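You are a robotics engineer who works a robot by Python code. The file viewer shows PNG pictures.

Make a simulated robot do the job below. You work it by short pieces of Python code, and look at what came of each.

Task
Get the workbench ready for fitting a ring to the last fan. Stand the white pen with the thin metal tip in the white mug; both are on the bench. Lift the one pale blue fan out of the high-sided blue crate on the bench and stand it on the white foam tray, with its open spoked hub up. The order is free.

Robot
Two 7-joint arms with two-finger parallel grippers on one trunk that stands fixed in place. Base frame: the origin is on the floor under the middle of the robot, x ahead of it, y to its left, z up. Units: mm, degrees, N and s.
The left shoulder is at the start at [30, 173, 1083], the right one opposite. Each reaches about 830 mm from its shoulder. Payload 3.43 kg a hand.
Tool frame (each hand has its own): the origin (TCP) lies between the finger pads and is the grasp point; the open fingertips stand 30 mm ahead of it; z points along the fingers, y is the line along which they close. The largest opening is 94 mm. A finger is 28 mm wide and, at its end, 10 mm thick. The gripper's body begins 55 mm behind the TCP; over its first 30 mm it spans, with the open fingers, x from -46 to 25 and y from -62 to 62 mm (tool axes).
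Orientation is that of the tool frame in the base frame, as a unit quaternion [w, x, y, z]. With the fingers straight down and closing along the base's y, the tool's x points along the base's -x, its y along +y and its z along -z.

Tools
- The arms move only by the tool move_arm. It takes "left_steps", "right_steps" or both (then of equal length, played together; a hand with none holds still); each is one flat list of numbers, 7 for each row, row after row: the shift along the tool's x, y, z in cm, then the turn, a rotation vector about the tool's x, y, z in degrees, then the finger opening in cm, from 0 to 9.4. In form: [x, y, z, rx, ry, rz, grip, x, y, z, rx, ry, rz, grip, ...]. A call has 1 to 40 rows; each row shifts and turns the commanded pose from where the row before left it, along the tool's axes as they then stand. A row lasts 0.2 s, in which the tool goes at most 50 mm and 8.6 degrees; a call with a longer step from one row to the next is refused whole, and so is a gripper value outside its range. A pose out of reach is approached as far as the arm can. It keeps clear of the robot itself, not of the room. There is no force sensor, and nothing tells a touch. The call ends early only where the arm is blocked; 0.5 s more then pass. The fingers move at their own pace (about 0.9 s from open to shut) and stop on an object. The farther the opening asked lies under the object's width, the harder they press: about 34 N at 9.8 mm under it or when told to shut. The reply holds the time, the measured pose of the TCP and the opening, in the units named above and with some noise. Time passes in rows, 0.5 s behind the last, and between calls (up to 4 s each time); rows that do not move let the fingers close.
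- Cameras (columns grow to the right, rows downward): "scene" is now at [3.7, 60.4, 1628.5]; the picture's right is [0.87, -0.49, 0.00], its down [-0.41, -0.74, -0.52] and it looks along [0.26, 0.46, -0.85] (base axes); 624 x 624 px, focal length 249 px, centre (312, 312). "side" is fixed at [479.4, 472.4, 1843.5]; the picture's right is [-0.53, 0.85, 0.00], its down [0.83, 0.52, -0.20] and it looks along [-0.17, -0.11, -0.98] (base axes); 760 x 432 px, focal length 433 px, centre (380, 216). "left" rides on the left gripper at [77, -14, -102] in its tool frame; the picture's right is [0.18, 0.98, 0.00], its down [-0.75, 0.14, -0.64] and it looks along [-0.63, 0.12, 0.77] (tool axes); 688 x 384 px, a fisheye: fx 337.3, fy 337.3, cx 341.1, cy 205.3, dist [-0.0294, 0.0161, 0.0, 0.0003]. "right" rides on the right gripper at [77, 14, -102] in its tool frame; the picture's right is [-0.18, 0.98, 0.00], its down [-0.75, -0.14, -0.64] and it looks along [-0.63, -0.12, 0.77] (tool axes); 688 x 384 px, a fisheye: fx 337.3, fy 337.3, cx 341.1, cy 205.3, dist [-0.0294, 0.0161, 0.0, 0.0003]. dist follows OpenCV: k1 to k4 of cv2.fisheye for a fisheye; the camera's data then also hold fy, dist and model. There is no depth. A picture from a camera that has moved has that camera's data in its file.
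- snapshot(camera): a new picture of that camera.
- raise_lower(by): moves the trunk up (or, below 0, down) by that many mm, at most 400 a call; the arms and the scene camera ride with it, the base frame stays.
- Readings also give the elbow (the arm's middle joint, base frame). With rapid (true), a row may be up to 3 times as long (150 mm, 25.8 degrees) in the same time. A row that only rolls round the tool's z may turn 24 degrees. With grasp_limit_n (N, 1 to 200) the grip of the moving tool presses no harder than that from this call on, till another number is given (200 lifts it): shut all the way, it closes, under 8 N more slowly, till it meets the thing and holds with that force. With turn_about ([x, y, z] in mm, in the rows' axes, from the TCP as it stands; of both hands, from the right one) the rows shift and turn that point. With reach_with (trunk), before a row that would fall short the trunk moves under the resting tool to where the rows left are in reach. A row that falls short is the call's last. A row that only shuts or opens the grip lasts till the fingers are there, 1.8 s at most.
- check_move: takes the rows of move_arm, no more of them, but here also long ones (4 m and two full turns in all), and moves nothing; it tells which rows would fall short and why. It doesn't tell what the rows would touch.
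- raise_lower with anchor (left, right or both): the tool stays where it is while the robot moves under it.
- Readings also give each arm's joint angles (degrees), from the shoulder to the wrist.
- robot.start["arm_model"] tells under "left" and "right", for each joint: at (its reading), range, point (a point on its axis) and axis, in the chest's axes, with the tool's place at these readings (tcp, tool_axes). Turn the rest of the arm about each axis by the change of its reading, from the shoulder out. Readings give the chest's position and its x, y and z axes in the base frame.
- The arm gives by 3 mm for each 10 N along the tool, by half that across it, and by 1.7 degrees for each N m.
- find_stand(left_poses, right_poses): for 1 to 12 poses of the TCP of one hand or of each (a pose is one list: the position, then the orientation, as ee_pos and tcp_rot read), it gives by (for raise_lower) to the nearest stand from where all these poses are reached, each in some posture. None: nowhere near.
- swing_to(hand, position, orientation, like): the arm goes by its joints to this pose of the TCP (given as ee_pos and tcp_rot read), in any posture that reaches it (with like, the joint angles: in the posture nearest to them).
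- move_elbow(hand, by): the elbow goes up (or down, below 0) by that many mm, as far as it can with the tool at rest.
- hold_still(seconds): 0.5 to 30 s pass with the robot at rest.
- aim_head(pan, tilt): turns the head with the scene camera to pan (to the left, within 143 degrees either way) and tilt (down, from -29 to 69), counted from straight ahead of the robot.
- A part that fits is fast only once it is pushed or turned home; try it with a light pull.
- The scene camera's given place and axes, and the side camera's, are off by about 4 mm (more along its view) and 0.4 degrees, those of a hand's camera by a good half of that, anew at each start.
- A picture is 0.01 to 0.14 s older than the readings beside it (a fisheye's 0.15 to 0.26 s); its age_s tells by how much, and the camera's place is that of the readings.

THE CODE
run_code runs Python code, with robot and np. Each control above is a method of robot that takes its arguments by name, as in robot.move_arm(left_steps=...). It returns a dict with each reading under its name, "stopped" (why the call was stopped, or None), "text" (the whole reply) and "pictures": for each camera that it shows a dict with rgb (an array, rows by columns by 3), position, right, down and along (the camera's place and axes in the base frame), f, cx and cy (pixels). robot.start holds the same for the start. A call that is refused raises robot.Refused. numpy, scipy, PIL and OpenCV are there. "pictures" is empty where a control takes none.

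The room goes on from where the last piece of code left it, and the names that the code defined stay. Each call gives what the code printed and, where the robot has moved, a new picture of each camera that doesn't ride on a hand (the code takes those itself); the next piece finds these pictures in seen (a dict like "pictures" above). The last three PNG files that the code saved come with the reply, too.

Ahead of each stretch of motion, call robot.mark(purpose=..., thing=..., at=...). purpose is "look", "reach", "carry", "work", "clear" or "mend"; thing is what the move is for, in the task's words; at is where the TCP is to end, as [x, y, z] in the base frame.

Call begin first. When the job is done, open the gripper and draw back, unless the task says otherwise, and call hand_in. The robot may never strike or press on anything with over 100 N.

Request:
begin()

```text
The code runs in /workdir/runs/start0.
time_s: 0.0
left_ee_pos: [330.8, 344.4, 1072.9]
left_tcp_rot: [0.0, 0.001, 1.0, 0.0]
left_gripper_width: 94.1
left_joint angles: [16.1, -1.5, -1.3, 114.1, -21.6, 62.8, -8.3]
left_elbow: [54.1, 293.9, 1384.2]
right_ee_pos: [462.8, 57.2, 1124.6]
right_tcp_rot: [-0.001, 0.0, 1.0, 0.0]
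right_gripper_width: 93.7
right_joint angles: [-36.1, 40.2, -2.4, 70.4, -15.1, 81.3, 38.1]
right_elbow: [222.1, -120.9, 1339.3]
trunk travel left (down, up): [-200.0, 210.0]
chest position: [0.6, -0.6, 1082.8]
chest axes: [[1.0, 0.0, 0.0], [0.0, 1.0, 0.0], [0.0, 0.0, 1.0]]
head pan, tilt: [60.9, 58.3]
at 0 s; pictures: scene, side
```

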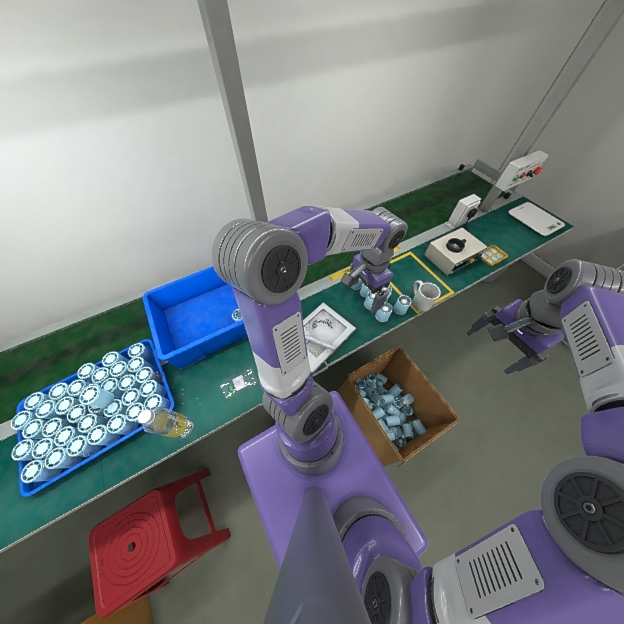

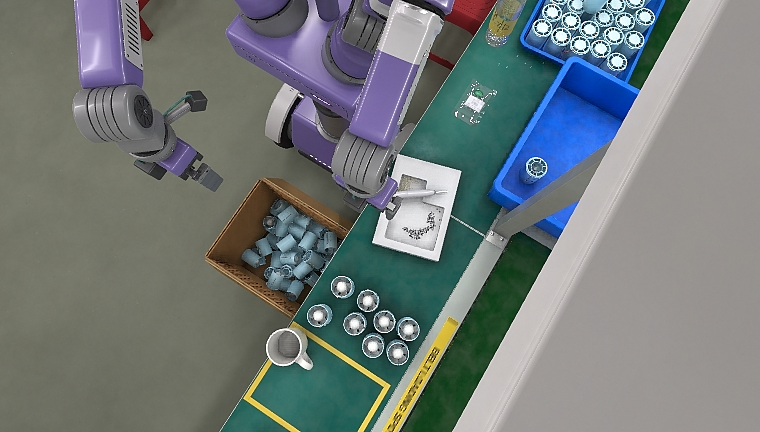

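```python
from PIL import Image
import cv2
print(robot.start.keys())
print(robot.start['text'])
for k,v in robot.start['pictures'].items():
    print(k,{a:b for a,b in v.items() if a!='rgb'})
print(robot.start['arm_model'])
P=robot.start['pictures']
def crop(p,box,s,name):
    im=Image.fromarray(p['rgb']).crop(box)
    im=im.resize((im.width*s,im.height*s),Image.LANCZOS); im.save(name)
crop(P['side'],(340,100,640,300),4,'a.png')
crop(P['side'],(240,240,460,420),5,'b.png')
r=robot.snapshot(camera='left')
print(r.keys()); print(r['text'])
L0=r['pictures']['left']
Image.fromarray(L0['rgb']).resize((1376,768),Image.LANCZOS).save('c.png')
```

```text
dict_keys(['stopped', 'text', 'time_s', 'left_ee_pos', 'left_tcp_rot', 'left_gripper_width', 'left_joint angles', 'left_elbow', 'right_ee_pos', 'right_tcp_rot', 'right_gripper_width', 'right_joint angles', 'right_elbow', 'trunk travel left (down, up)', 'chest position', 'chest axes', 'head pan, tilt', 'pictures', 'arm_model'])
time_s: 0.0
left_ee_pos: [330.8, 344.4, 1072.9]
left_tcp_rot: [0.0, 0.001, 1.0, 0.0]
left_gripper_width: 94.1
left_joint angles: [16.1, -1.5, -1.3, 114.1, -21.6, 62.8, -8.3]
left_elbow: [54.1, 293.9, 1384.2]
right_ee_pos: [462.8, 57.2, 1124.6]
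right_tcp_rot: [-0.001, 0.0, 1.0, 0.0]
right_gripper_width: 93.7
right_joint angles: [-36.1, 40.2, -2.4, 70.4, -15.1, 81.3, 38.1]
right_elbow: [222.1, -120.9, 1339.3]
trunk travel left (down, up): [-200.0, 210.0]
chest position: [0.6, -0.6, 1082.8]
chest axes: [[1.0, 0.0, 0.0], [0.0, 1.0, 0.0], [0.0, 0.0, 1.0]]
head pan, tilt: [60.9, 58.3]
scene {'position': array([   3.7,   60.4, 1628.5]), 'right': array([ 0.8734, -0.4871,  0.    ]), 'down': array([-0.4146, -0.7434, -0.5248]), 'along': array([ 0.2556,  0.4583, -0.8512]), 'f': 249.4, 'cx': 312.0, 'cy': 312.0, 'age_s': 0.088}
right {'position': array([ 383.7,   70.4, 1225.7]), 'right': array([0.1844, 0.9828, 0.    ]), 'down': array([ 0.7536, -0.1415,  0.6419]), 'along': array([ 0.6309, -0.1185, -0.7668]), 'f': 337.3, 'cx': 341.1, 'cy': 205.3, 'fy': 337.3, 'dist': array([-0.0294,  0.0161,  0.    ,  0.0003]), 'model': 'fisheye', 'age_s': 0.199}
left {'position': array([ 254.9,  330.4, 1173.7]), 'right': array([-1.846e-01,  9.828e-01,  2.000e-04]), 'down': array([0.7526, 0.1413, 0.6431]), 'along': array([ 0.6321,  0.1189, -0.7658]), 'f': 337.3, 'cx': 341.1, 'cy': 205.3, 'fy': 337.3, 'dist': array([-0.0294,  0.0161,  0.    ,  0.0003]), 'model': 'fisheye', 'age_s': 0.22}
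side {'position': array([ 479.4,  472.4, 1843.5]), 'right': array([-0.5319,  0.8468,  0.    ]), 'down': array([ 0.83  ,  0.5214, -0.198 ]), 'along': array([-0.1677, -0.1053, -0.9802]), 'f': 432.6, 'cx': 380.0, 'cy': 216.0, 'age_s': 0.071}
{'left': {'at': [16.13, -1.49, -1.32, 114.13, -21.61, 62.84, -8.26], 'range': [[-129.0, 129.0], [-84.0, 118.0], [-147.0, 147.0], [2.0, 147.0], [-164.0, 164.0], [-115.0, 115.0], [-172.0, 172.0]], 'point': [[30.0, 119.2, -148.5], [30.0, 173.4, 0.0], [27.6, 205.9, 91.1], [55.8, 292.1, 300.8], [152.7, 319.4, 286.7], [330.9, 345.2, 194.3], [330.9, 345.2, 124.3]], 'axis': [[0.0, 0.3429, 0.9394], [-0.2778, 0.9024, -0.3294], [0.025, -0.336, -0.9415], [-0.2999, 0.8959, -0.3277], [-0.8806, -0.1278, 0.4564], [-0.1436, 0.9896, 0.0], [0.0, 0.0, 1.0]], 'slides': [False, False, False, False, False, False, False], 'tcp': [330.9, 345.2, -10.7], 'tool_axes': [[-1.0, 0.0, 0.0], [0.0, 1.0, 0.0001], [0.0, 0.0, -1.0]]}, 'right': {'at': [-36.14, 40.2, -2.35, 70.41, -15.14, 81.26, 38.09], 'range': [[-129.0, 129.0], [-84.0, 118.0], [-147.0, 147.0], [2.0, 147.0], [-164.0, 164.0], [-115.0, 115.0], [-172.0, 172.0]], 'point': [[30.0, -119.2, -148.5], [30.0, -173.4, 0.0], [80.4, -164.2, 82.0], [220.8, -120.8, 257.0], [304.7, -66.9, 276.4], [462.2, 56.4, 245.7], [462.2, 56.4, 175.7]], 'axis': [[0.0, 0.3429, -0.9394], [-0.5898, 0.7586, 0.2769], [0.5213, 0.0957, 0.848], [-0.564, 0.7844, 0.2581], [0.7782, 0.6094, -0.1517], [-0.6166, 0.7873, -0.0001], [0.0002, 0.0001, -1.0]], 'slides': [False, False, False, False, False, False, False], 'tcp': [462.2, 56.5, 40.7], 'tool_axes': [[-1.0, 0.0004, -0.0002], [0.0004, 1.0, 0.0001], [0.0002, 0.0001, -1.0]]}}
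dict_keys(['stopped', 'text', 'taken', 'pictures'])
taken
at 0 s; pictures: a.png, b.png, c.png
```

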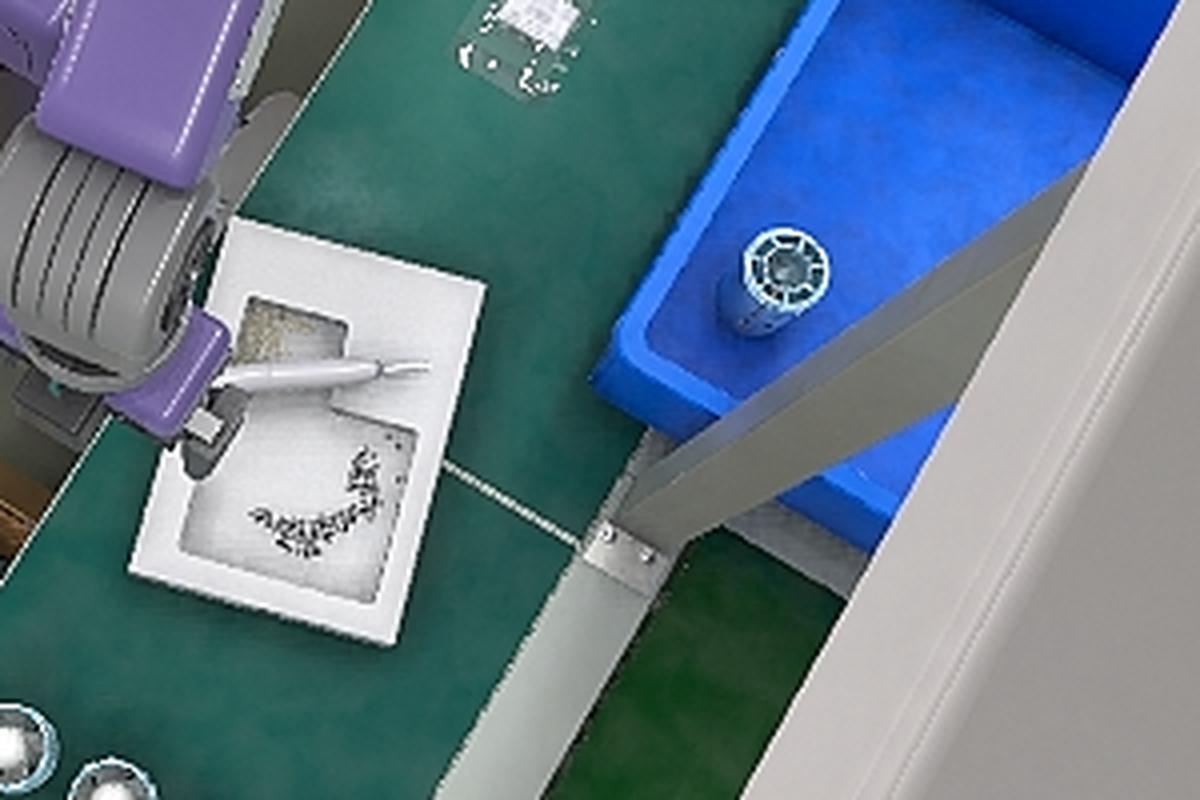

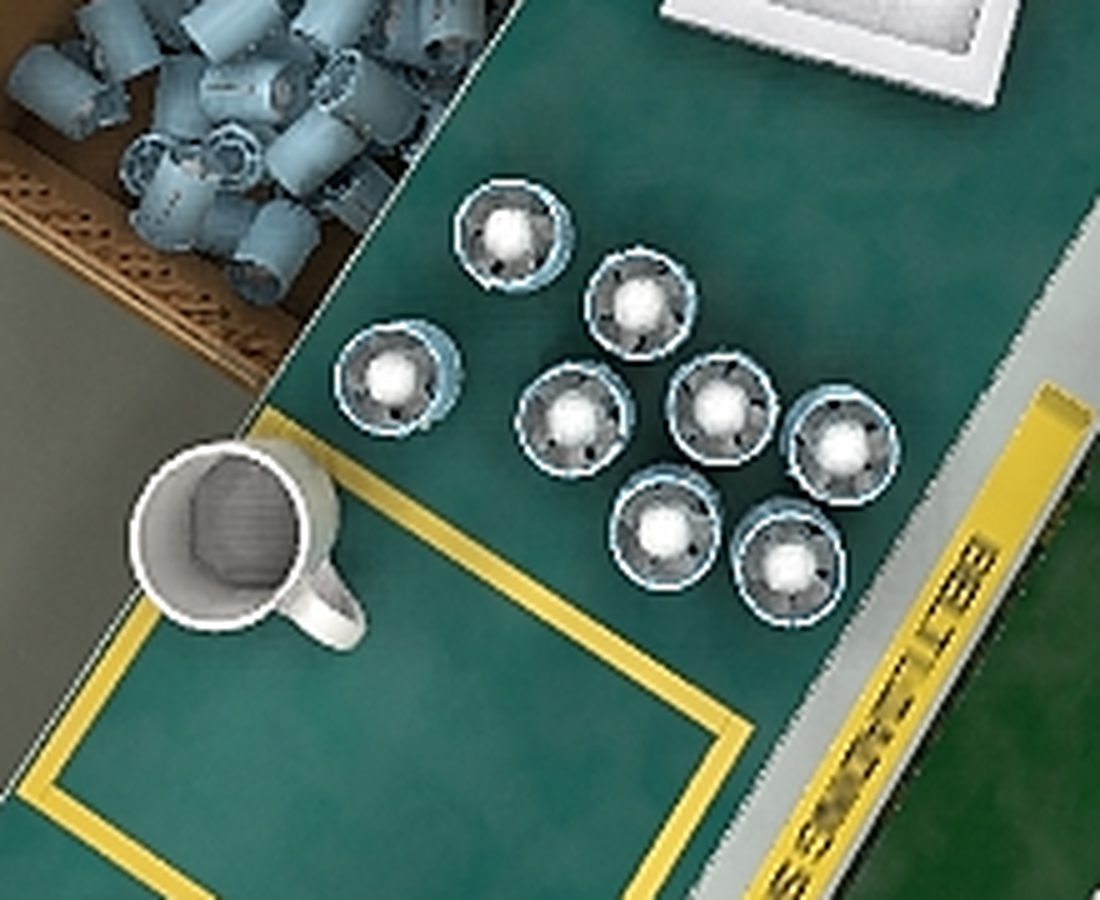

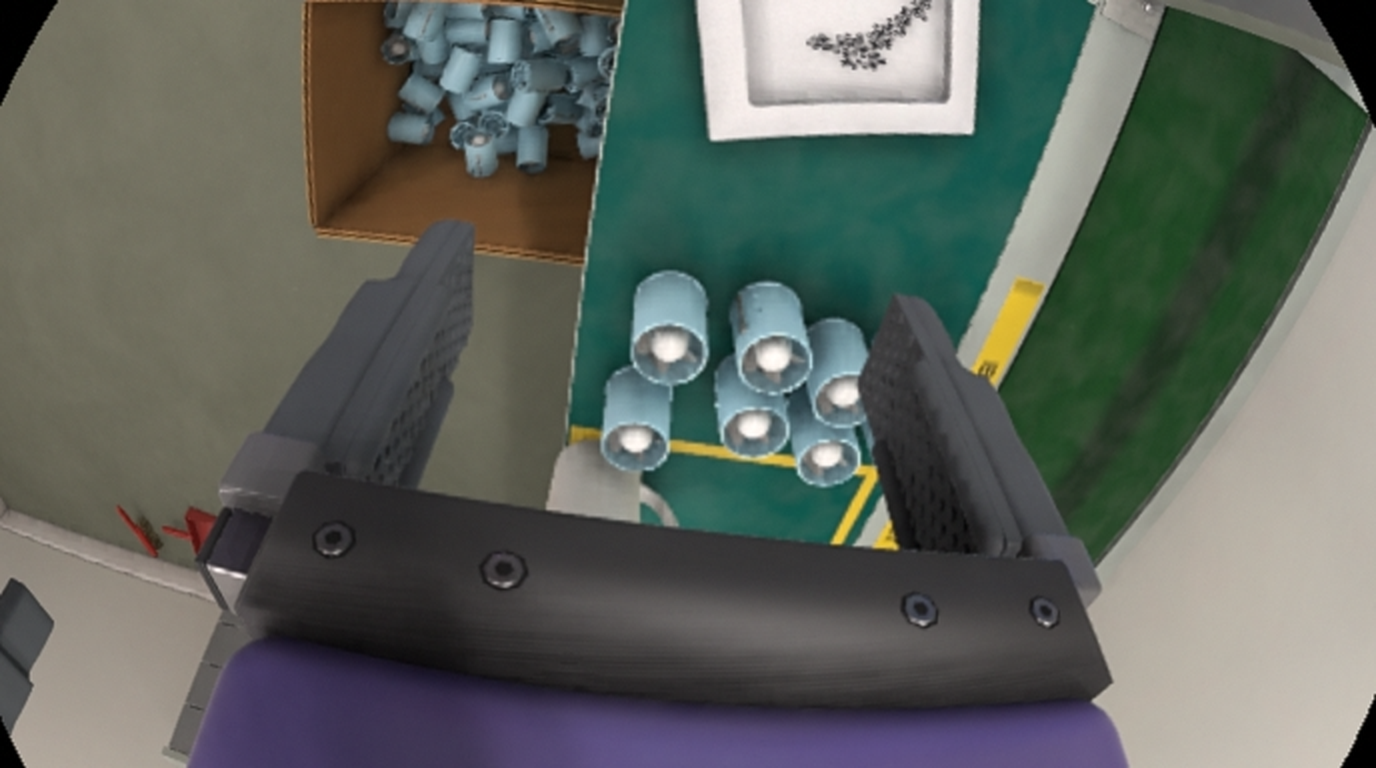

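```python
from scipy.spatial.transform import Rotation as Rot
def ray(p,u,v):
    if p.get('model')=='fisheye':
        K=np.array([[p['f'],0,p['cx']],[0,p['fy'],p['cy']],[0,0,1.]])
        xd=(u-p['cx'])/p['f']; yd=(v-p['cy'])/p['fy']; td=np.hypot(xd,yd); k=p['dist']; t=td
        for _ in range(20):
            t=td/(1+k[0]*t**2+k[1]*t**4+k[2]*t**6+k[3]*t**8)
        s=np.sin(t)/td if td>1e-9 else 1
        d=p['right']*xd*s+p['down']*yd*s+p['along']*np.cos(t)
    else:
        d=p['right']*(u-p['cx'])/p['f']+p['down']*(v-p['cy'])/p['f']+p['along']
    return np.array(p['position'],float),d/np.linalg.norm(d)
def proj(p,X):
    d=np.array(X,float)-p['position']; x=d@p['right']; y=d@p['down']; z=d@p['along']
    if p.get('model')=='fisheye':
        r=np.hypot(x,y); t=np.arctan2(r,z); k=p['dist']
        td=t*(1+k[0]*t**2+k[1]*t**4+k[2]*t**6+k[3]*t**8)
        return np.array([p['cx']+p['f']*td*x/r,p['cy']+p['fy']*td*y/r])
    return np.array([p['cx']+p['f']*x/z,p['cy']+p['f']*y/z])
def atz(p,u,v,z):
    o,d=ray(p,u,v); return o+d*(z-o[2])/d[2]
def tri(*obs):
    A=np.zeros((3,3)); b=np.zeros(3); rs=[ray(*o) for o in obs]
    for o,d in rs:
        M=np.eye(3)-np.outer(d,d); A+=M; b+=M@o
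    X=np.linalg.solve(A,b)
    return X.round(1),[round(float(np.linalg.norm(np.cross(X-o,d))),1) for o,d in rs]
np.set_printoptions(suppress=True,precision=2)
S0=P['scene']; D0=P['side']
crop(S0,(280,230,480,390),6,'a.png')
crop(S0,(130,240,290,410),6,'b.png')
R0=robot.snapshot(camera='right')['pictures']['right']
Image.fromarray(R0['rgb']).resize((1376,768),Image.LANCZOS).save('c.png')
```

```text
at 0 s; pictures: a.png, b.png, c.png
```

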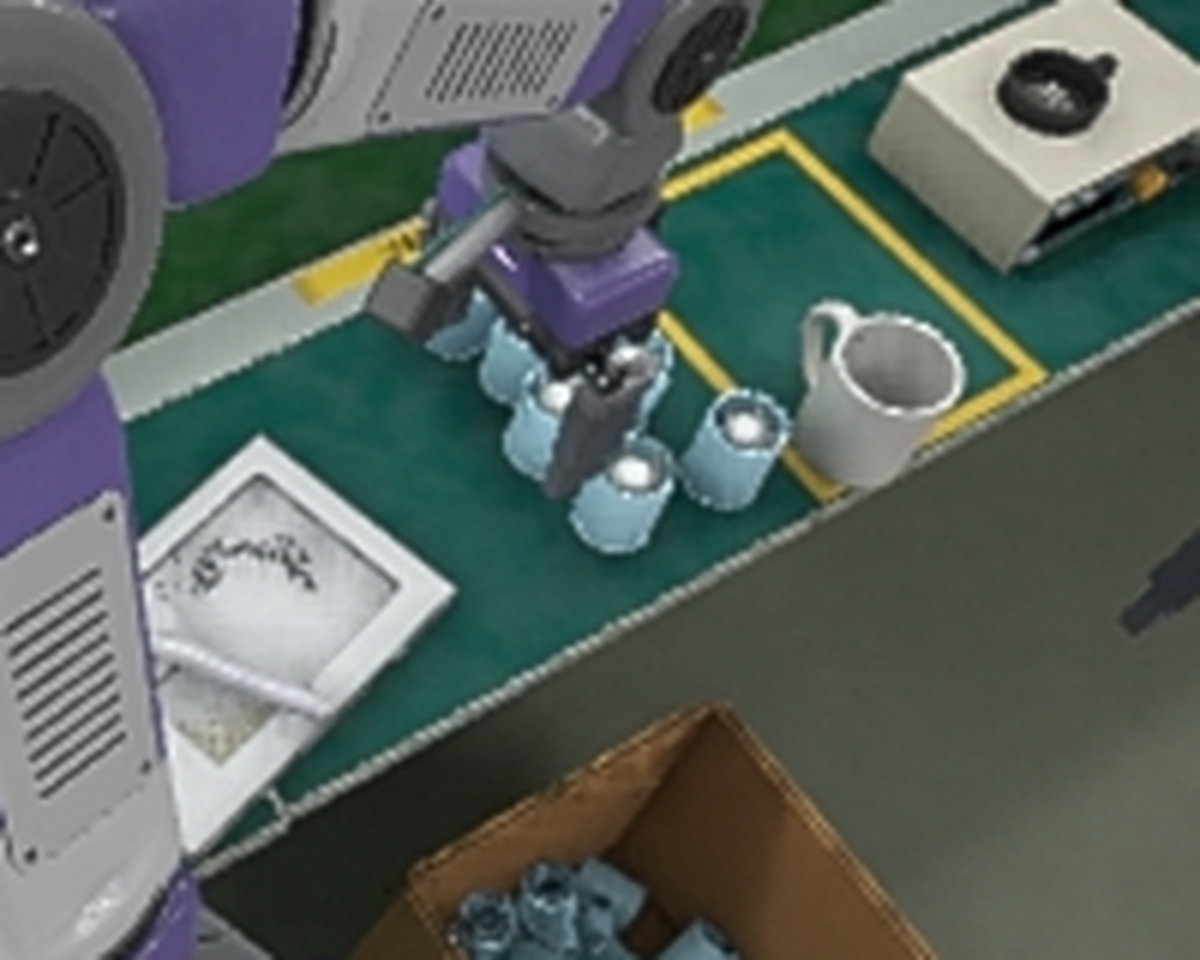

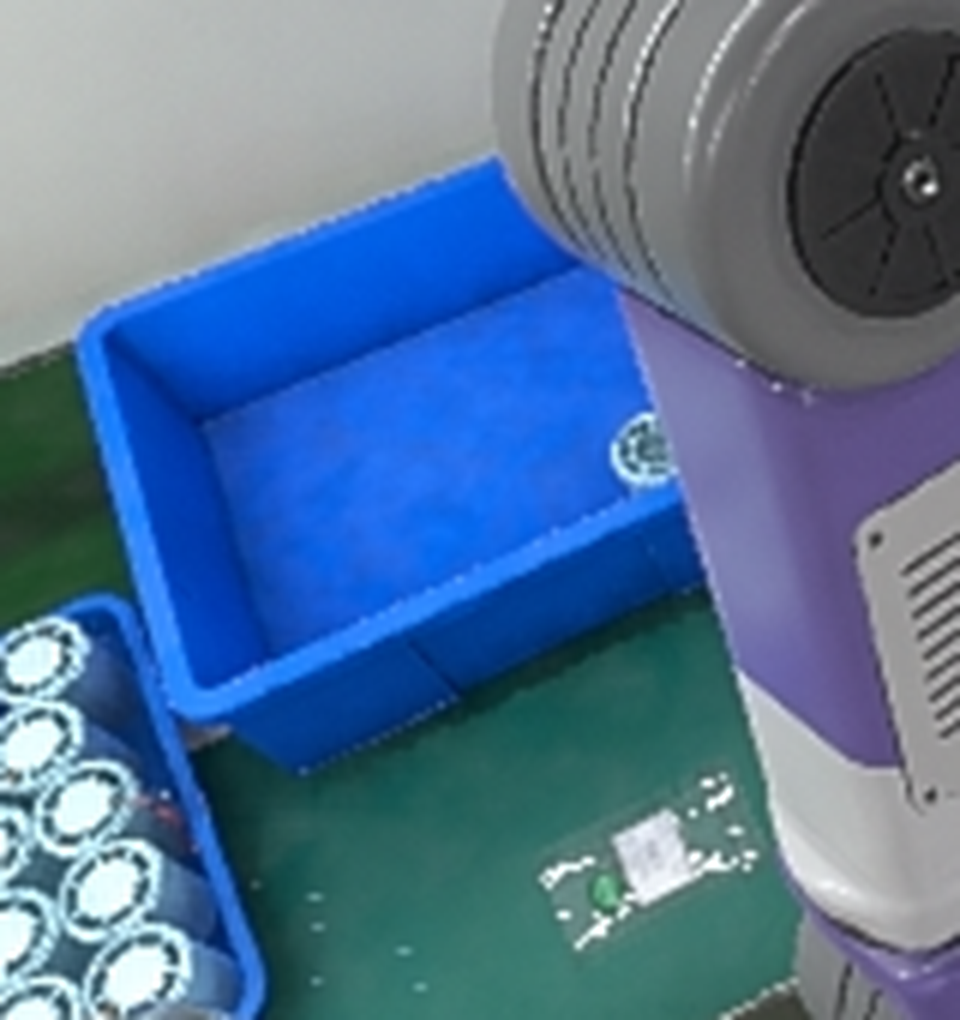

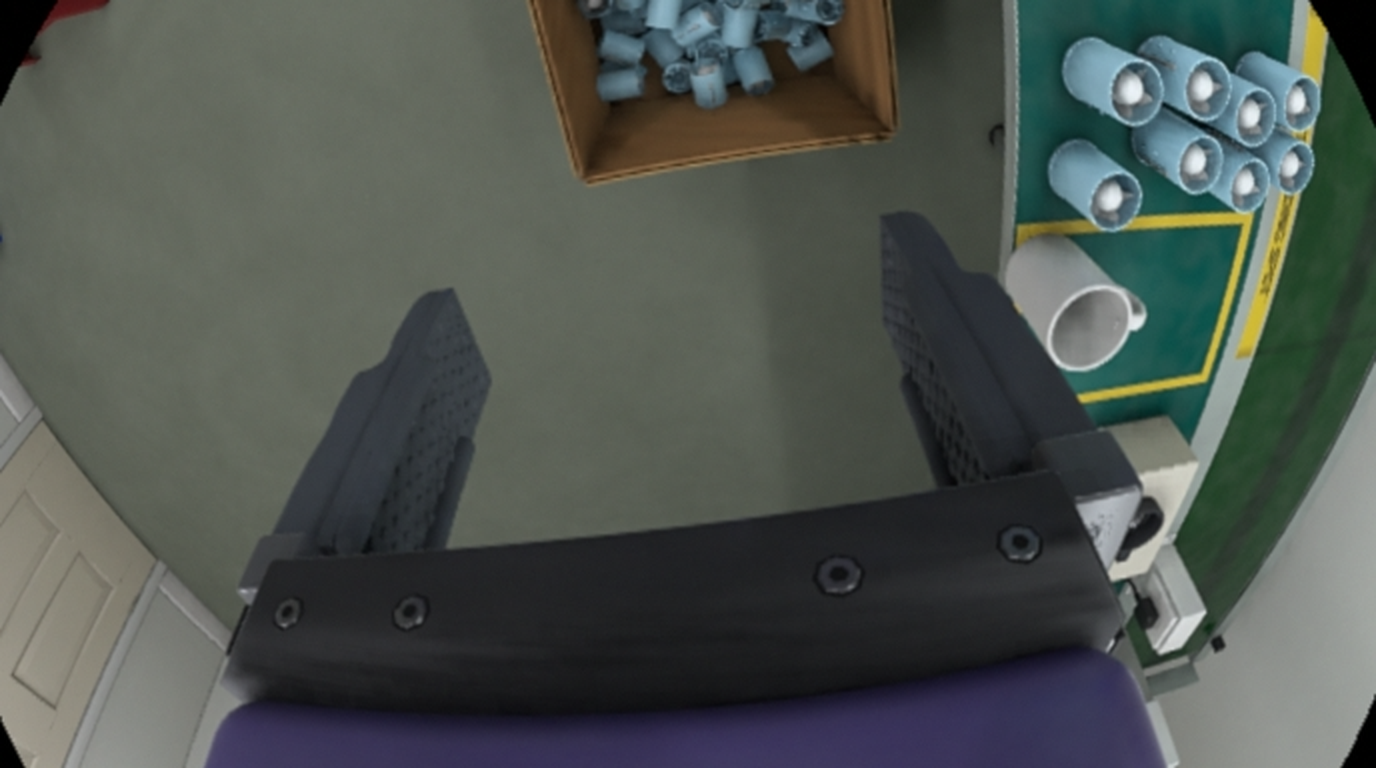

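```python
Da=lambda X,Y:(D0,340+X/4,100+Y/4)
Db=lambda X,Y:(D0,240+X/5,240+Y/5)
Sa=lambda X,Y:(S0,280+X/6,230+Y/6)
Sb=lambda X,Y:(S0,130+X/6,240+Y/6)
Lc=lambda X,Y:(L0,X/2,Y/2)
Rc=lambda X,Y:(R0,X/2,Y/2)
print('tray c1',tri(Da(130,570),Sa(456,592),Lc(710,139)))
print('tray c2',tri(Da(396,645),Sa(260,436),Lc(973,133)))
print('recess c1',tri(Da(180,550),Sa(400,585),Lc(749,105)))
print('recess c2',tri(Da(376,603),Sa(260,474),Lc(949,101)))
print('yellow corner',tri(Db(753,728),Rc(1251,213),Lc(877,467)))
print('yellow corner near',tri(Db(268,405),Sa(825,503),Rc(1017,226),Lc(571,428)))
print('yellow corner far',tri(Db(17,793),Sa(1047,377)))
print('mug rim centre',tri(Db(220,536),Sa(897,365),Rc(1090,326)))
print('fan1 top',tri(Db(508,234),Sa(636,468),Rc(1134,92),Lc(670,350)))
print('fan2 top',tri(Db(390,379),Sa(750,422),Rc(1116,201),Lc(635,441)))
print('crate fan top',tri(Da(787,267),Sb(650,450)))
print('crate corner',tri((D0,571,57),Sb(185,722)))
print('pen end',tri(Da(215,378),Sa(332,708)))
```

```text
tray c1 (array([367.6, 372.1, 779.2]), [6.9, 3.3, 3.7])
tray c2 (array([320.8, 536.9, 774.4]), [6.9, 2.0, 5.6])
recess c1 (array([340.4, 391.9, 779.4]), [6.7, 1.0, 5.7])
recess c2 (array([305.3, 512.7, 773.4]), [7.7, 2.9, 4.8])
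yellow corner (array([633.4, 589.9, 748.3]), [7.8, 1.7, 7.8])
yellow corner near (array([631.2, 309.8, 756.8]), [7.3, 5.5, 6.9, 3.4])
yellow corner far (array([836.5, 314.9, 766.8]), [3.6, 3.6])
mug rim centre (array([676.9, 340.4, 844.4]), [4.0, 7.4, 6.1])
fan1 top (array([498.3, 371.1, 818.6]), [6.0, 5.6, 5.1, 2.9])
fan2 top (array([582.2, 361.3, 820.4]), [5.8, 7.3, 4.3, 4.0])
crate fan top (array([ -5.1, 622.8, 818.8]), [2.6, 2.6])
crate corner (array([-284.3,  554.3,  860.1]), [2.8, 2.8])
pen end (array([244.6, 347.9, 792.6]), [15.2, 15.2])
at 0 s; pictures: none, as the robot has not moved
```

```python
def avg(cam,n=6):
    ps=[robot.snapshot(camera=cam)['pictures'][cam] for _ in range(n)]
    p=dict(ps[-1]); p['rgb']=np.mean([q['rgb'].astype(float) for q in ps],0).round().astype(np.uint8)
    p['position']=np.mean([q['position'] for q in ps],0)
    return p
D1=avg('side'); S1=avg('scene')
print(D1['position'],S1['position'])
crop(D1,(365,145,475,270),8,'a.png')
crop(D1,(470,40,660,260),5,'b.png')
crop(S1,(290,295,365,380),12,'c.png')
for n,q in dict(tip=Da(430,367),collar=Da(380,369),rear=Da(213,380)).items(): print(n,atz(*q,785))
for n,q in dict(c1=Da(130,570),c2=Da(396,645),c3=Da(486,285),c4=Da(233,217),r1=Da(180,550),r2=Da(376,603),r3=Da(417,432),r4=Da(330,405),r5=Da(349,322),r6=Da(250,295)).items(): print(n,atz(*q,777))
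for n,q in dict(p1=Da(612,520),p2=Da(668,550),p3=Da(690,530),p4=Da(583,553),p5=Da(650,597)).items(): print(n,atz(*q,760))
```

```text
[ 479.4  472.4 1843.5] [   3.7   60.4 1628.5]
tip [154.76 469.78 785.  ]
collar [172.67 443.72 785.  ]
rear [234.8  358.24 785.  ]
c1 [363.72 377.78 777.  ]
c2 [315.92 541.37 777.  ]
c3 [ 86.27 472.73 777.  ]
c4 [133.64 311.07 777.  ]
r1 [336.56 397.43 777.  ]
r2 [300.15 517.67 777.  ]
r3 [193.21 484.22 777.  ]
r4 [207.41 428.7  777.  ]
r5 [154.23 410.89 777.  ]
r6 [172.58 347.89 777.  ]
p1 [172.15 618.21 760.  ]
p2 [170.12 657.59 760.  ]
p3 [151.46 663.21 760.  ]
p4 [200.39 613.   760.  ]
p5 [202.35 662.41 760.  ]
at 0 s; pictures: a.png, b.png, c.png
```

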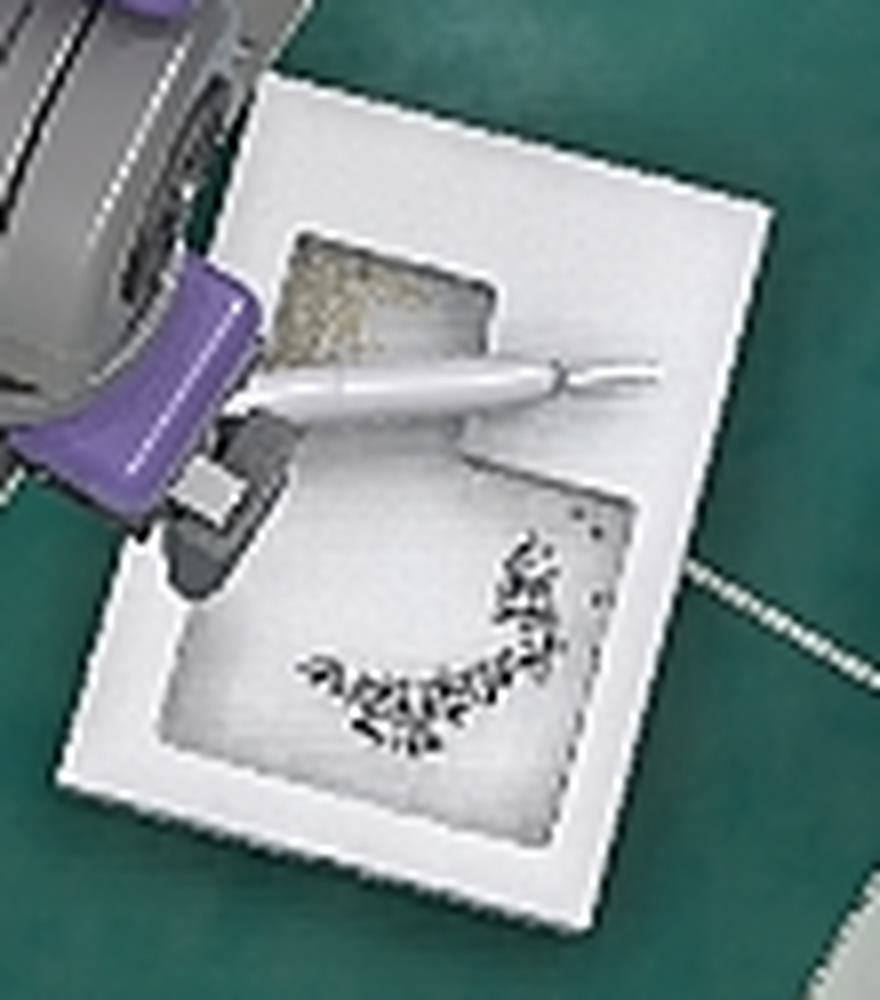

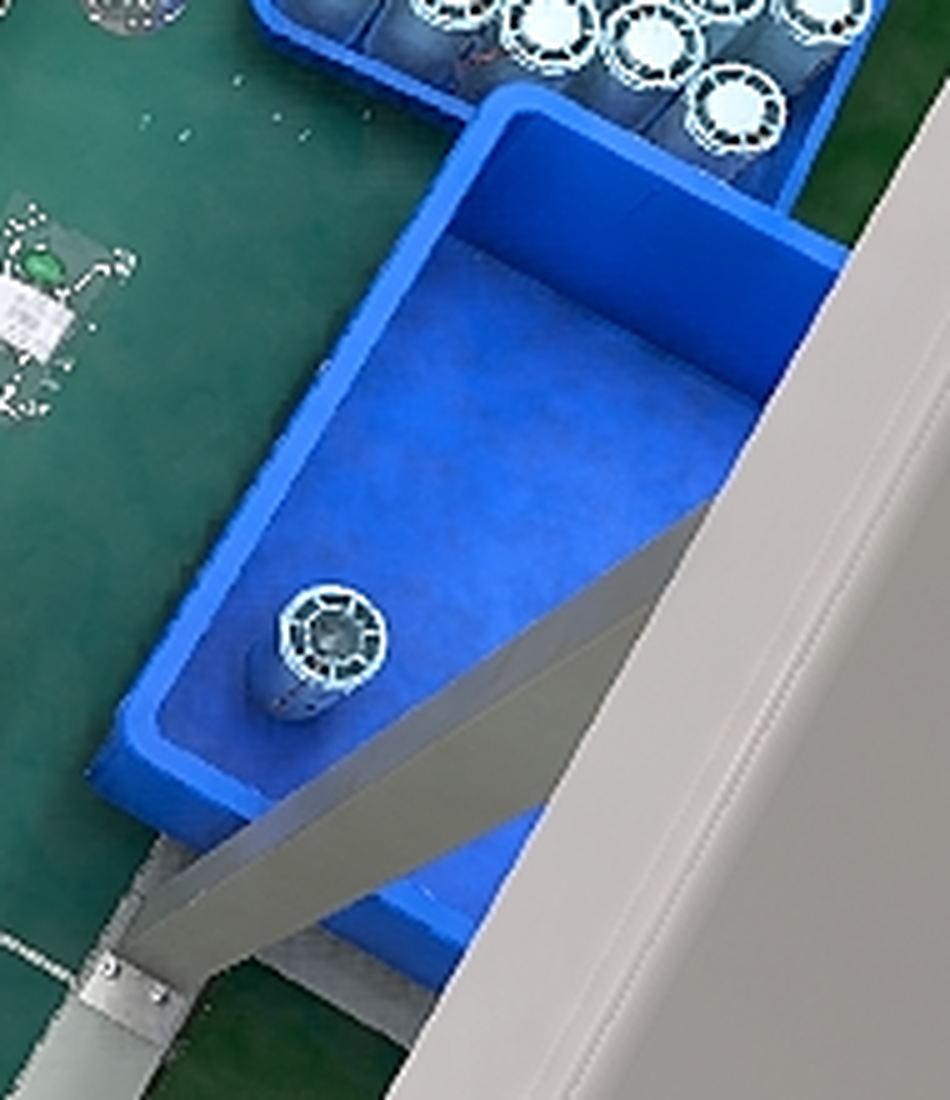

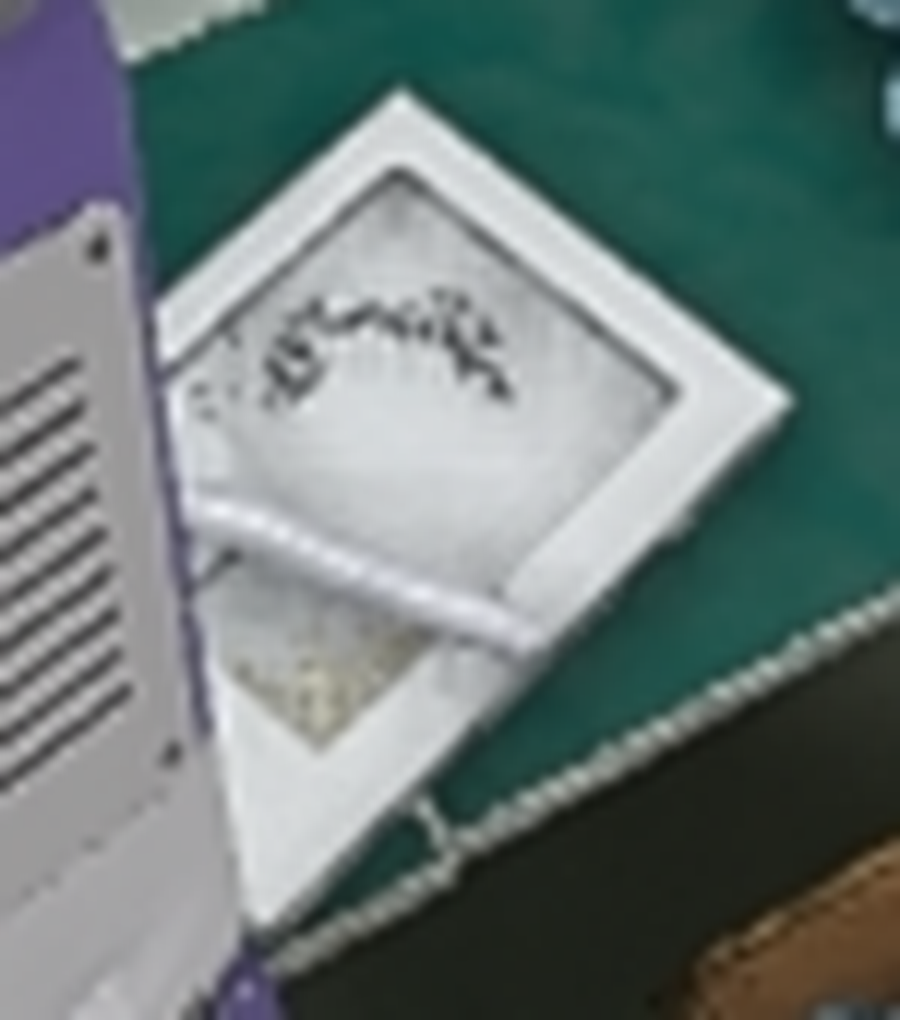

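```python
from scipy.optimize import least_squares
def adj(p,e):
    # e: rotvec (deg) and shift (mm) in the camera's own axes
    M=np.array([p['right'],p['down'],p['along']]).T
    M2=M@Rot.from_rotvec(np.radians(e[:3])).as_matrix()
    q=dict(p); q['right'],q['down'],q['along']=M2.T; q['position']=np.array(p['position'])+M@e[3:6]
    return q
for p,n in ((D0,'side'),(D1,'side'),(S0,'scene'),(S1,'scene'),(L0,'left'),(R0,'right')): p['name']=n
D8=lambda X,Y:(D0,365+X/8,145+Y/8)
S12=lambda X,Y:(S0,290+X/12,295+Y/12)
D5=lambda X,Y:(D0,470+X/5,40+Y/5)
pts={
'c1':[D8(56,778),S12(796,401),Lc(710,140)],
'c2':[D8(590,930),S12(402,88),Lc(974,134)],
'c4':[D8(266,70),S12(258,935)],
'r1':[D8(157,742),S12(682,393),Lc(749,106)],
'r2':[D8(550,847),S12(400,165),Lc(950,102)],
'r6':[D8(300,231),S12(320,752)],
'y1':[Db(753,728),Rc(1251,213),Lc(879,467)],
'y2':[Db(268,405),Sa(825,503),Rc(1017,226),Lc(571,428)],
'y3':[Db(17,793),Sa(1047,377)],
'y4':[Sa(783,129),Rc(1210,382)],
'mug':[Db(220,536),Sa(897,365),Rc(1090,326)],
'f1':[Db(508,234),Sa(636,468),Rc(1134,92),Lc(670,350)],
'f2':[Db(390,379),Sa(750,422),Rc(1116,201),Lc(635,441)],
'f3':[Db(640,303),Rc(1204,89),Lc(775,359)],
'f4':[Db(571,420),Rc(1198,163),Lc(756,428)],
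'f5':[Db(665,534),Rc(1247,185),Lc(828,458)],
'fan':[D5(334,636),Sb(651,450)],
'cc':[D5(522,110),Sb(205,690)],
'ys':[Db(1046,381),Sa(312,304),Lc(1017,280)],
}
names=['side','scene','left','right']
def bundle(pts,flat=()):
    keys=list(pts); X0=np.concatenate([tri(*pts[k])[0] for k in keys])
    def res(x):
        E={n:x[6*i:6*i+6] for i,n in enumerate(names)}; r=[]
        for n in names:
            s=1 if n in('side','scene') else .6
            r+=list(E[n][:3]/(.3*s))+list(E[n][3:]/(np.array([3,3,5])*s))
        Xs={k:x[24+3*j:27+3*j] for j,k in enumerate(keys)}
        for k in keys:
            for p,u,v in pts[k]:
                r+=list((proj(adj(p,E[p['name']]),Xs[k])-[u,v])/.6)
        for g in flat:
            z=np.array([Xs[k][2] for k in g]); r+=list((z-z.mean())/.5)
        return np.array(r)
    s=least_squares(res,np.r_[np.zeros(24),X0],loss='soft_l1',f_scale=2)
    E={n:s.x[6*i:6*i+6] for i,n in enumerate(names)}
    Xs={k:s.x[24+3*j:27+3*j] for j,k in enumerate(keys)}
    for n in names: print(n,E[n])
    for k in keys: print(k,Xs[k],[np.round(proj(adj(p,E[p['name']]),Xs[k])-[u,v],1).tolist() for p,u,v in pts[k]])
    return E,Xs
flat=[('c1','c2','c4','r1','r2','r6'),('y1','y2','y3','y4'),('f1','f2','f3','f4','f5')]
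E,Xs=bundle(pts,flat)
def A(o): return (adj(o[0],E[o[0]['name']]),o[1],o[2])
zt=Xs['c1'][2]
for n,q in dict(tip=D8(660,378),collar=D8(560,378),mid=D8(340,394),rear=S12(545,648),sm=S12(350,568),s2=S12(200,505)).items(): print(n,atz(*A(q),zt+8))
```

```text
side [-0.03 -0.34  0.09 -1.18  0.75  0.5 ]
scene [-0.14 -0.04  0.44 -0.46  1.6   2.94]
left [ 0.12  0.15 -0.02  0.49 -1.1  -2.76]
right [-0.1   0.01  0.05  0.41  1.54  0.73]
c1 [368.86 370.45 770.81] [[0.1, 0.3], [-0.4, -0.1], [-0.2, -0.1]]
c2 [320.89 535.7  770.83] [[0.1, 0.2], [-0.2, 0.1], [-0.1, -0.0]]
c4 [134.94 303.17 770.73] [[0.0, -0.4], [0.3, -0.5]]
r1 [342.   389.51 770.75] [[-0.4, -0.2], [0.6, -0.2], [0.3, -0.1]]
r2 [305.38 511.88 770.81] [[0.0, 0.2], [-0.3, -0.5], [-0.2, -0.1]]
r6 [176.75 341.7  770.8 ] [[-0.0, 0.1], [-0.1, 0.1]]
y1 [634.68 588.53 749.62] [[-0.7, -0.2], [0.3, -0.0], [0.4, 0.1]]
y2 [634.66 308.11 749.77] [[-0.5, 0.2], [0.1, 0.1], [0.6, 0.5], [-0.0, -1.4]]
y3 [845.43 309.46 749.72] [[0.2, 0.0], [0.2, 0.1]]
y4 [848.06 596.4  749.75] [[-0.1, -0.7], [-0.4, -0.2]]
mug [678.71 336.97 840.8 ] [[0.3, -0.0], [0.1, 0.6], [0.0, 0.3]]
f1 [499.73 369.92 813.88] [[0.1, -0.1], [-0.2, 0.3], [0.1, 0.2], [-0.1, -0.1]]
f2 [584.72 360.05 814.02] [[0.1, 0.0], [-0.4, 0.7], [-0.9, -0.3], [0.5, 0.7]]
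f3 [494.14 439.41 813.82] [[-0.1, 0.1], [0.3, -0.3], [-0.2, 0.2]]
f4 [555.22 442.06 813.9 ] [[0.5, 0.1], [0.0, -0.0], [-0.3, 0.0]]
f5 [574.8  504.9  813.87] [[0.1, -0.2], [-0.1, 0.0], [0.1, 0.2]]
fan [ -2.67 620.22 814.22] [[0.3, -0.1], [0.4, 0.2]]
cc [-267.35  562.97  865.73] [[-0.1, 0.0], [-0.1, -0.1]]
ys [421.05 625.92 754.24] [[-0.3, 0.1], [0.1, -0.1], [0.2, -0.2]]
tip [159.62 464.62 778.81]
collar [176.41 437.78 778.81]
mid [217.83 381.42 778.81]
rear [251.72 334.31 778.81]
sm [213.62 386.5  778.81]
s2 [183.74 428.21 778.81]
at 0 s; pictures: none, as the robot has not moved
```

```python
from scipy.spatial.transform import Slerp
from scipy.interpolate import CubicSpline, PchipInterpolator
def q2R(q): return Rot.from_quat([q[1],q[2],q[3],q[0]])
def R2q(R):
    q=R.as_quat(); return [q[3],q[0],q[1],q[2]]
def ori(az,a):
    # tool x toward azimuth az; fingers tilted by a toward that azimuth (a<0: away from it)
    az,a=np.radians([az,a]); h=np.array([np.cos(az),np.sin(az),0]); up=np.array([0,0,1.])
    x=h*np.cos(a)+up*np.sin(a); z=h*np.sin(a)-up*np.cos(a)
    return Rot.from_matrix(np.array([x,np.cross(z,x),z]).T)
def rows_from(p0,R0_,poses):
    rows=[]; p,R=np.array(p0,float),R0_
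    for q,Q,g in poses:
        rows+=list(R.inv().apply(np.array(q)-p)/10)+list(np.degrees((R.inv()*Q).as_rotvec()))+[g/10]
        p,R=np.array(q,float),Q
    return [float(v) for v in rows]
def path(way,vmax=42,wmax=7.5,nmin=3):
    # way: list of (x,y,z,az,tilt,grip); smooth path through them with eased ends
    W=np.array(way,float)
    seg=[max(np.linalg.norm(b[:3]-a[:3])/vmax,np.degrees((ori(*a[3:5]).inv()*ori(*b[3:5])).magnitude())/wmax,1e-3) for a,b in zip(W,W[1:])]
    t=np.r_[0,np.cumsum(seg)]; f=PchipInterpolator(t,W)
    tt=np.linspace(0,t[-1],400); F=f(tt)
    c=np.r_[0,np.cumsum([max(np.linalg.norm(b[:3]-a[:3])/vmax,np.degrees((ori(*a[3:5]).inv()*ori(*b[3:5])).magnitude())/wmax,1e-9) for a,b in zip(F,F[1:])])]
    n=max(nmin,int(np.ceil(c[-1]+2)))
    w=np.ones(n)
    if n>=5: w[[0,-1]]=.33; w[[1,-2]]=.7
    else: w[[0,-1]]=.55
    s=np.cumsum(w)/w.sum()*c[-1]
    return f(np.interp(s,c,tt))
def poses_of(F): return [(r[:3],ori(r[3],r[4]),float(np.clip(r[5],0,94))) for r in F]
cur=np.array([330.8,344.4,1072.9,180,0,94.])
def go(way,**kw):
    global cur,last
    extra={k:kw.pop(k) for k in list(kw) if k in('grasp_limit_n',)}
    F=path([cur]+list(way),**kw)
    last=robot.move_arm(left_steps=rows_from(cur[:3],ori(*cur[3:5]),poses_of(F)),**extra)
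    cur=np.array(F[-1]); report(); return last
def report():
    e=np.degrees((ori(*cur[3:5]).inv()*q2R(last['left_tcp_rot'])).as_rotvec())
    print('stopped',last['stopped'],'cmd',cur,'\n meas',last['left_ee_pos'],'rot err',e,'grip',last['left_gripper_width'],'\n joints',last['left_joint angles'],'elbow',last['left_elbow'],'chest',last['chest position'],'t',last['time_s'])
pd=np.array([159.6-251.7,464.6-334.3,0]); pd/=np.linalg.norm(pd); az=np.degrees(np.arctan2(pd[1],pd[0]))
G=np.array([251.7,334.3,779])+60*pd
Rg=ori(az,30); T=G-21*Rg.apply([0,0,1]); pre=T-65*Rg.apply([0,0,1])
print(az,G,T,pre)
plan=[(*pre,az,30,40),(*T,az,30,40),(T[0],T[1],900,az,30,0),(450,350,990,150,-10,0),(650,342,985,165,-40,0),(655,343,872,165,-40,0),(600,355,980,165,-35,40),(200,430,980,110,0,70),(-3,620,920,90,0,76),(-3,620,815,90,0,76),(-3,620,945,90,0,76),(130,440,900,90,0,76),(130,440,835,90,0,76)]
r=robot.check_move(left_steps=rows_from(cur[:3],ori(180,0),poses_of(np.array(plan))))
print(r['text'])
for n,q in dict(inner_corner=D5(158,735),outer=D5(115,730),near_in=D5(300,440),near_out=D5(275,420),end_in=D5(270,800),far_end=D5(465,945)).items(): print(n,atz(*A(q),866))
```

```text
125.25383099515828 [217.07 383.3  779.  ] [223.13 374.72 797.19] [241.89 348.18 853.48]
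every row is in reach
inner_corner [108.22 565.63 866.  ]
outer [116.72 547.49 866.  ]
near_in [-55.94 552.37 866.  ]
near_out [-58.62 537.37 866.  ]
end_in [108.04 624.63 866.  ]
far_end [120.92 732.38 866.  ]
at 0 s; pictures: scene, side
```

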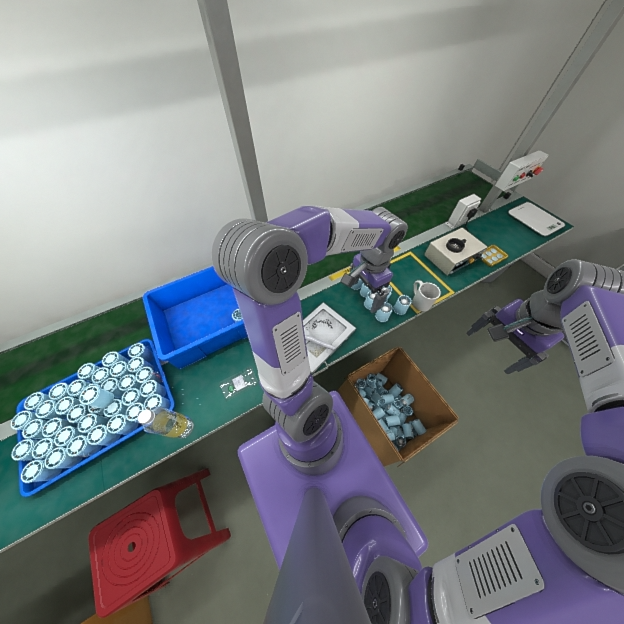

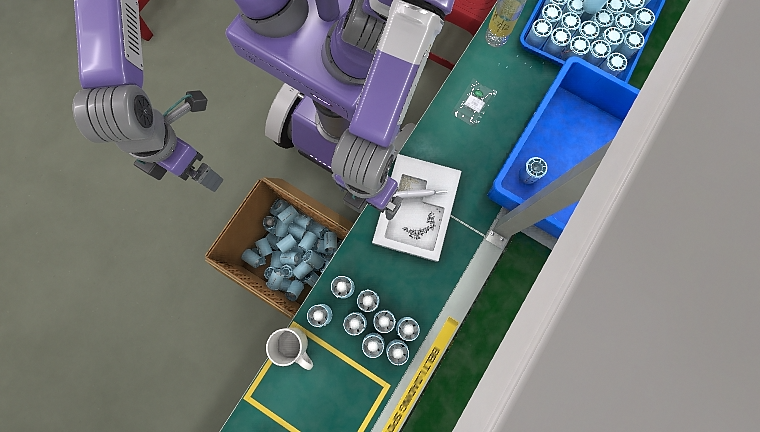

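```python
robot.mark(purpose='reach',thing='white pen with the thin metal tip',at=[float(v) for v in T])
go([(*pre,az,30,42)])
L1=avg('left',4); L1['name']='left'
Image.fromarray(L1['rgb']).resize((1376,768),Image.LANCZOS).save('c.png')
print({a:b for a,b in L1.items() if a!='rgb'})
L1a=adj(L1,E['left'])
for n,X in dict(G=G,tip=[159.6,464.6,779],rear=[251.7,334.3,779],r6=Xs['r6'],c4=Xs['c4'],r1=Xs['r1'],r2=Xs['r2']).items(): print(n,proj(L1a,X)*2)
```

```text
stopped None cmd [241.89 348.18 853.48 125.25  30.    42.  ] 
 meas [240.7, 348.1, 852.5] rot err [0.16 0.06 0.02] grip 47.2 
 joints [11.9, 29.7, -10.2, 137.7, -74.0, 44.7, -3.6] elbow [214.9, 304.4, 1313.7] chest [0.7, -0.6, 1082.8] t 3.0
{'position': array([220.3, 353.5, 978.3]), 'right': array([0.71, 0.7 , 0.09]), 'down': array([ 0.68, -0.71,  0.18]), 'along': array([ 0.19, -0.07, -0.98]), 'f': 337.3, 'cx': 341.1, 'cy': 205.3, 'fy': 337.3, 'dist': array([-0.03,  0.02,  0.  ,  0.  ]), 'model': 'fisheye', 'age_s': 0.228, 'name': 'left'}
G [681.33 217.19]
tip [729.62 -63.69]
rear [650.2  412.77]
r6 [493.88 228.34]
c4 [330.22 234.84]
r1 [940.99 469.08]
r2 [1079.63  170.74]
at 3 s; pictures: scene, side, c.png
```

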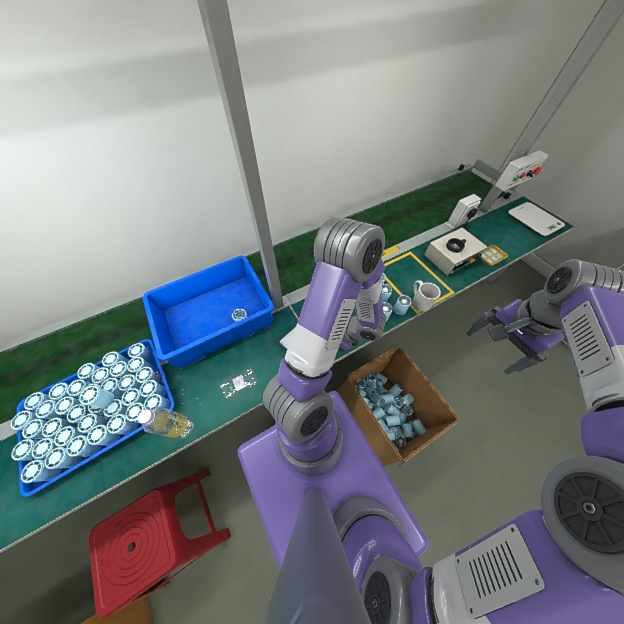

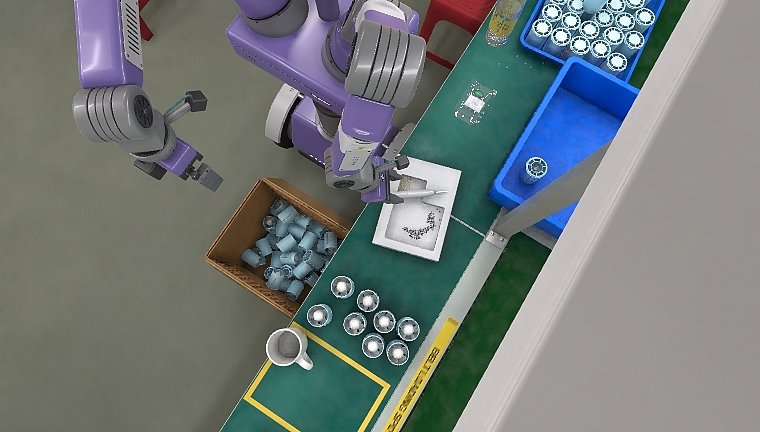

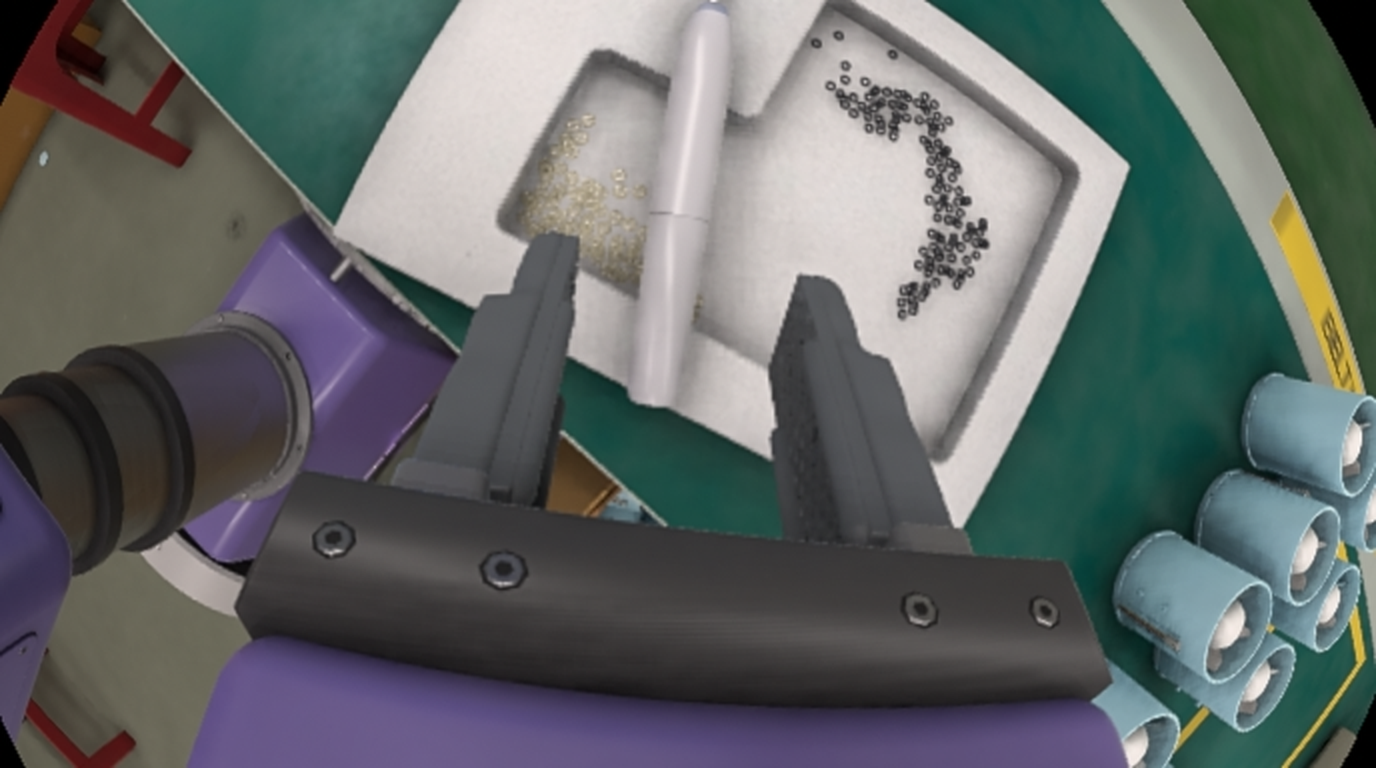

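```python
L1=avg('left',4); L1['name']='left'
print(L1['position'])
crop(L1,(220,0,440,220),5,'a.png')
crop(L1,(380,0,580,250),4,'b.png')
S2=avg('scene'); S2['name']='scene'
crop(S2,(135,245,295,375),7,'c.png')
```

```text
[220.3 353.5 978.3]
at 3 s; pictures: a.png, b.png, c.png
```

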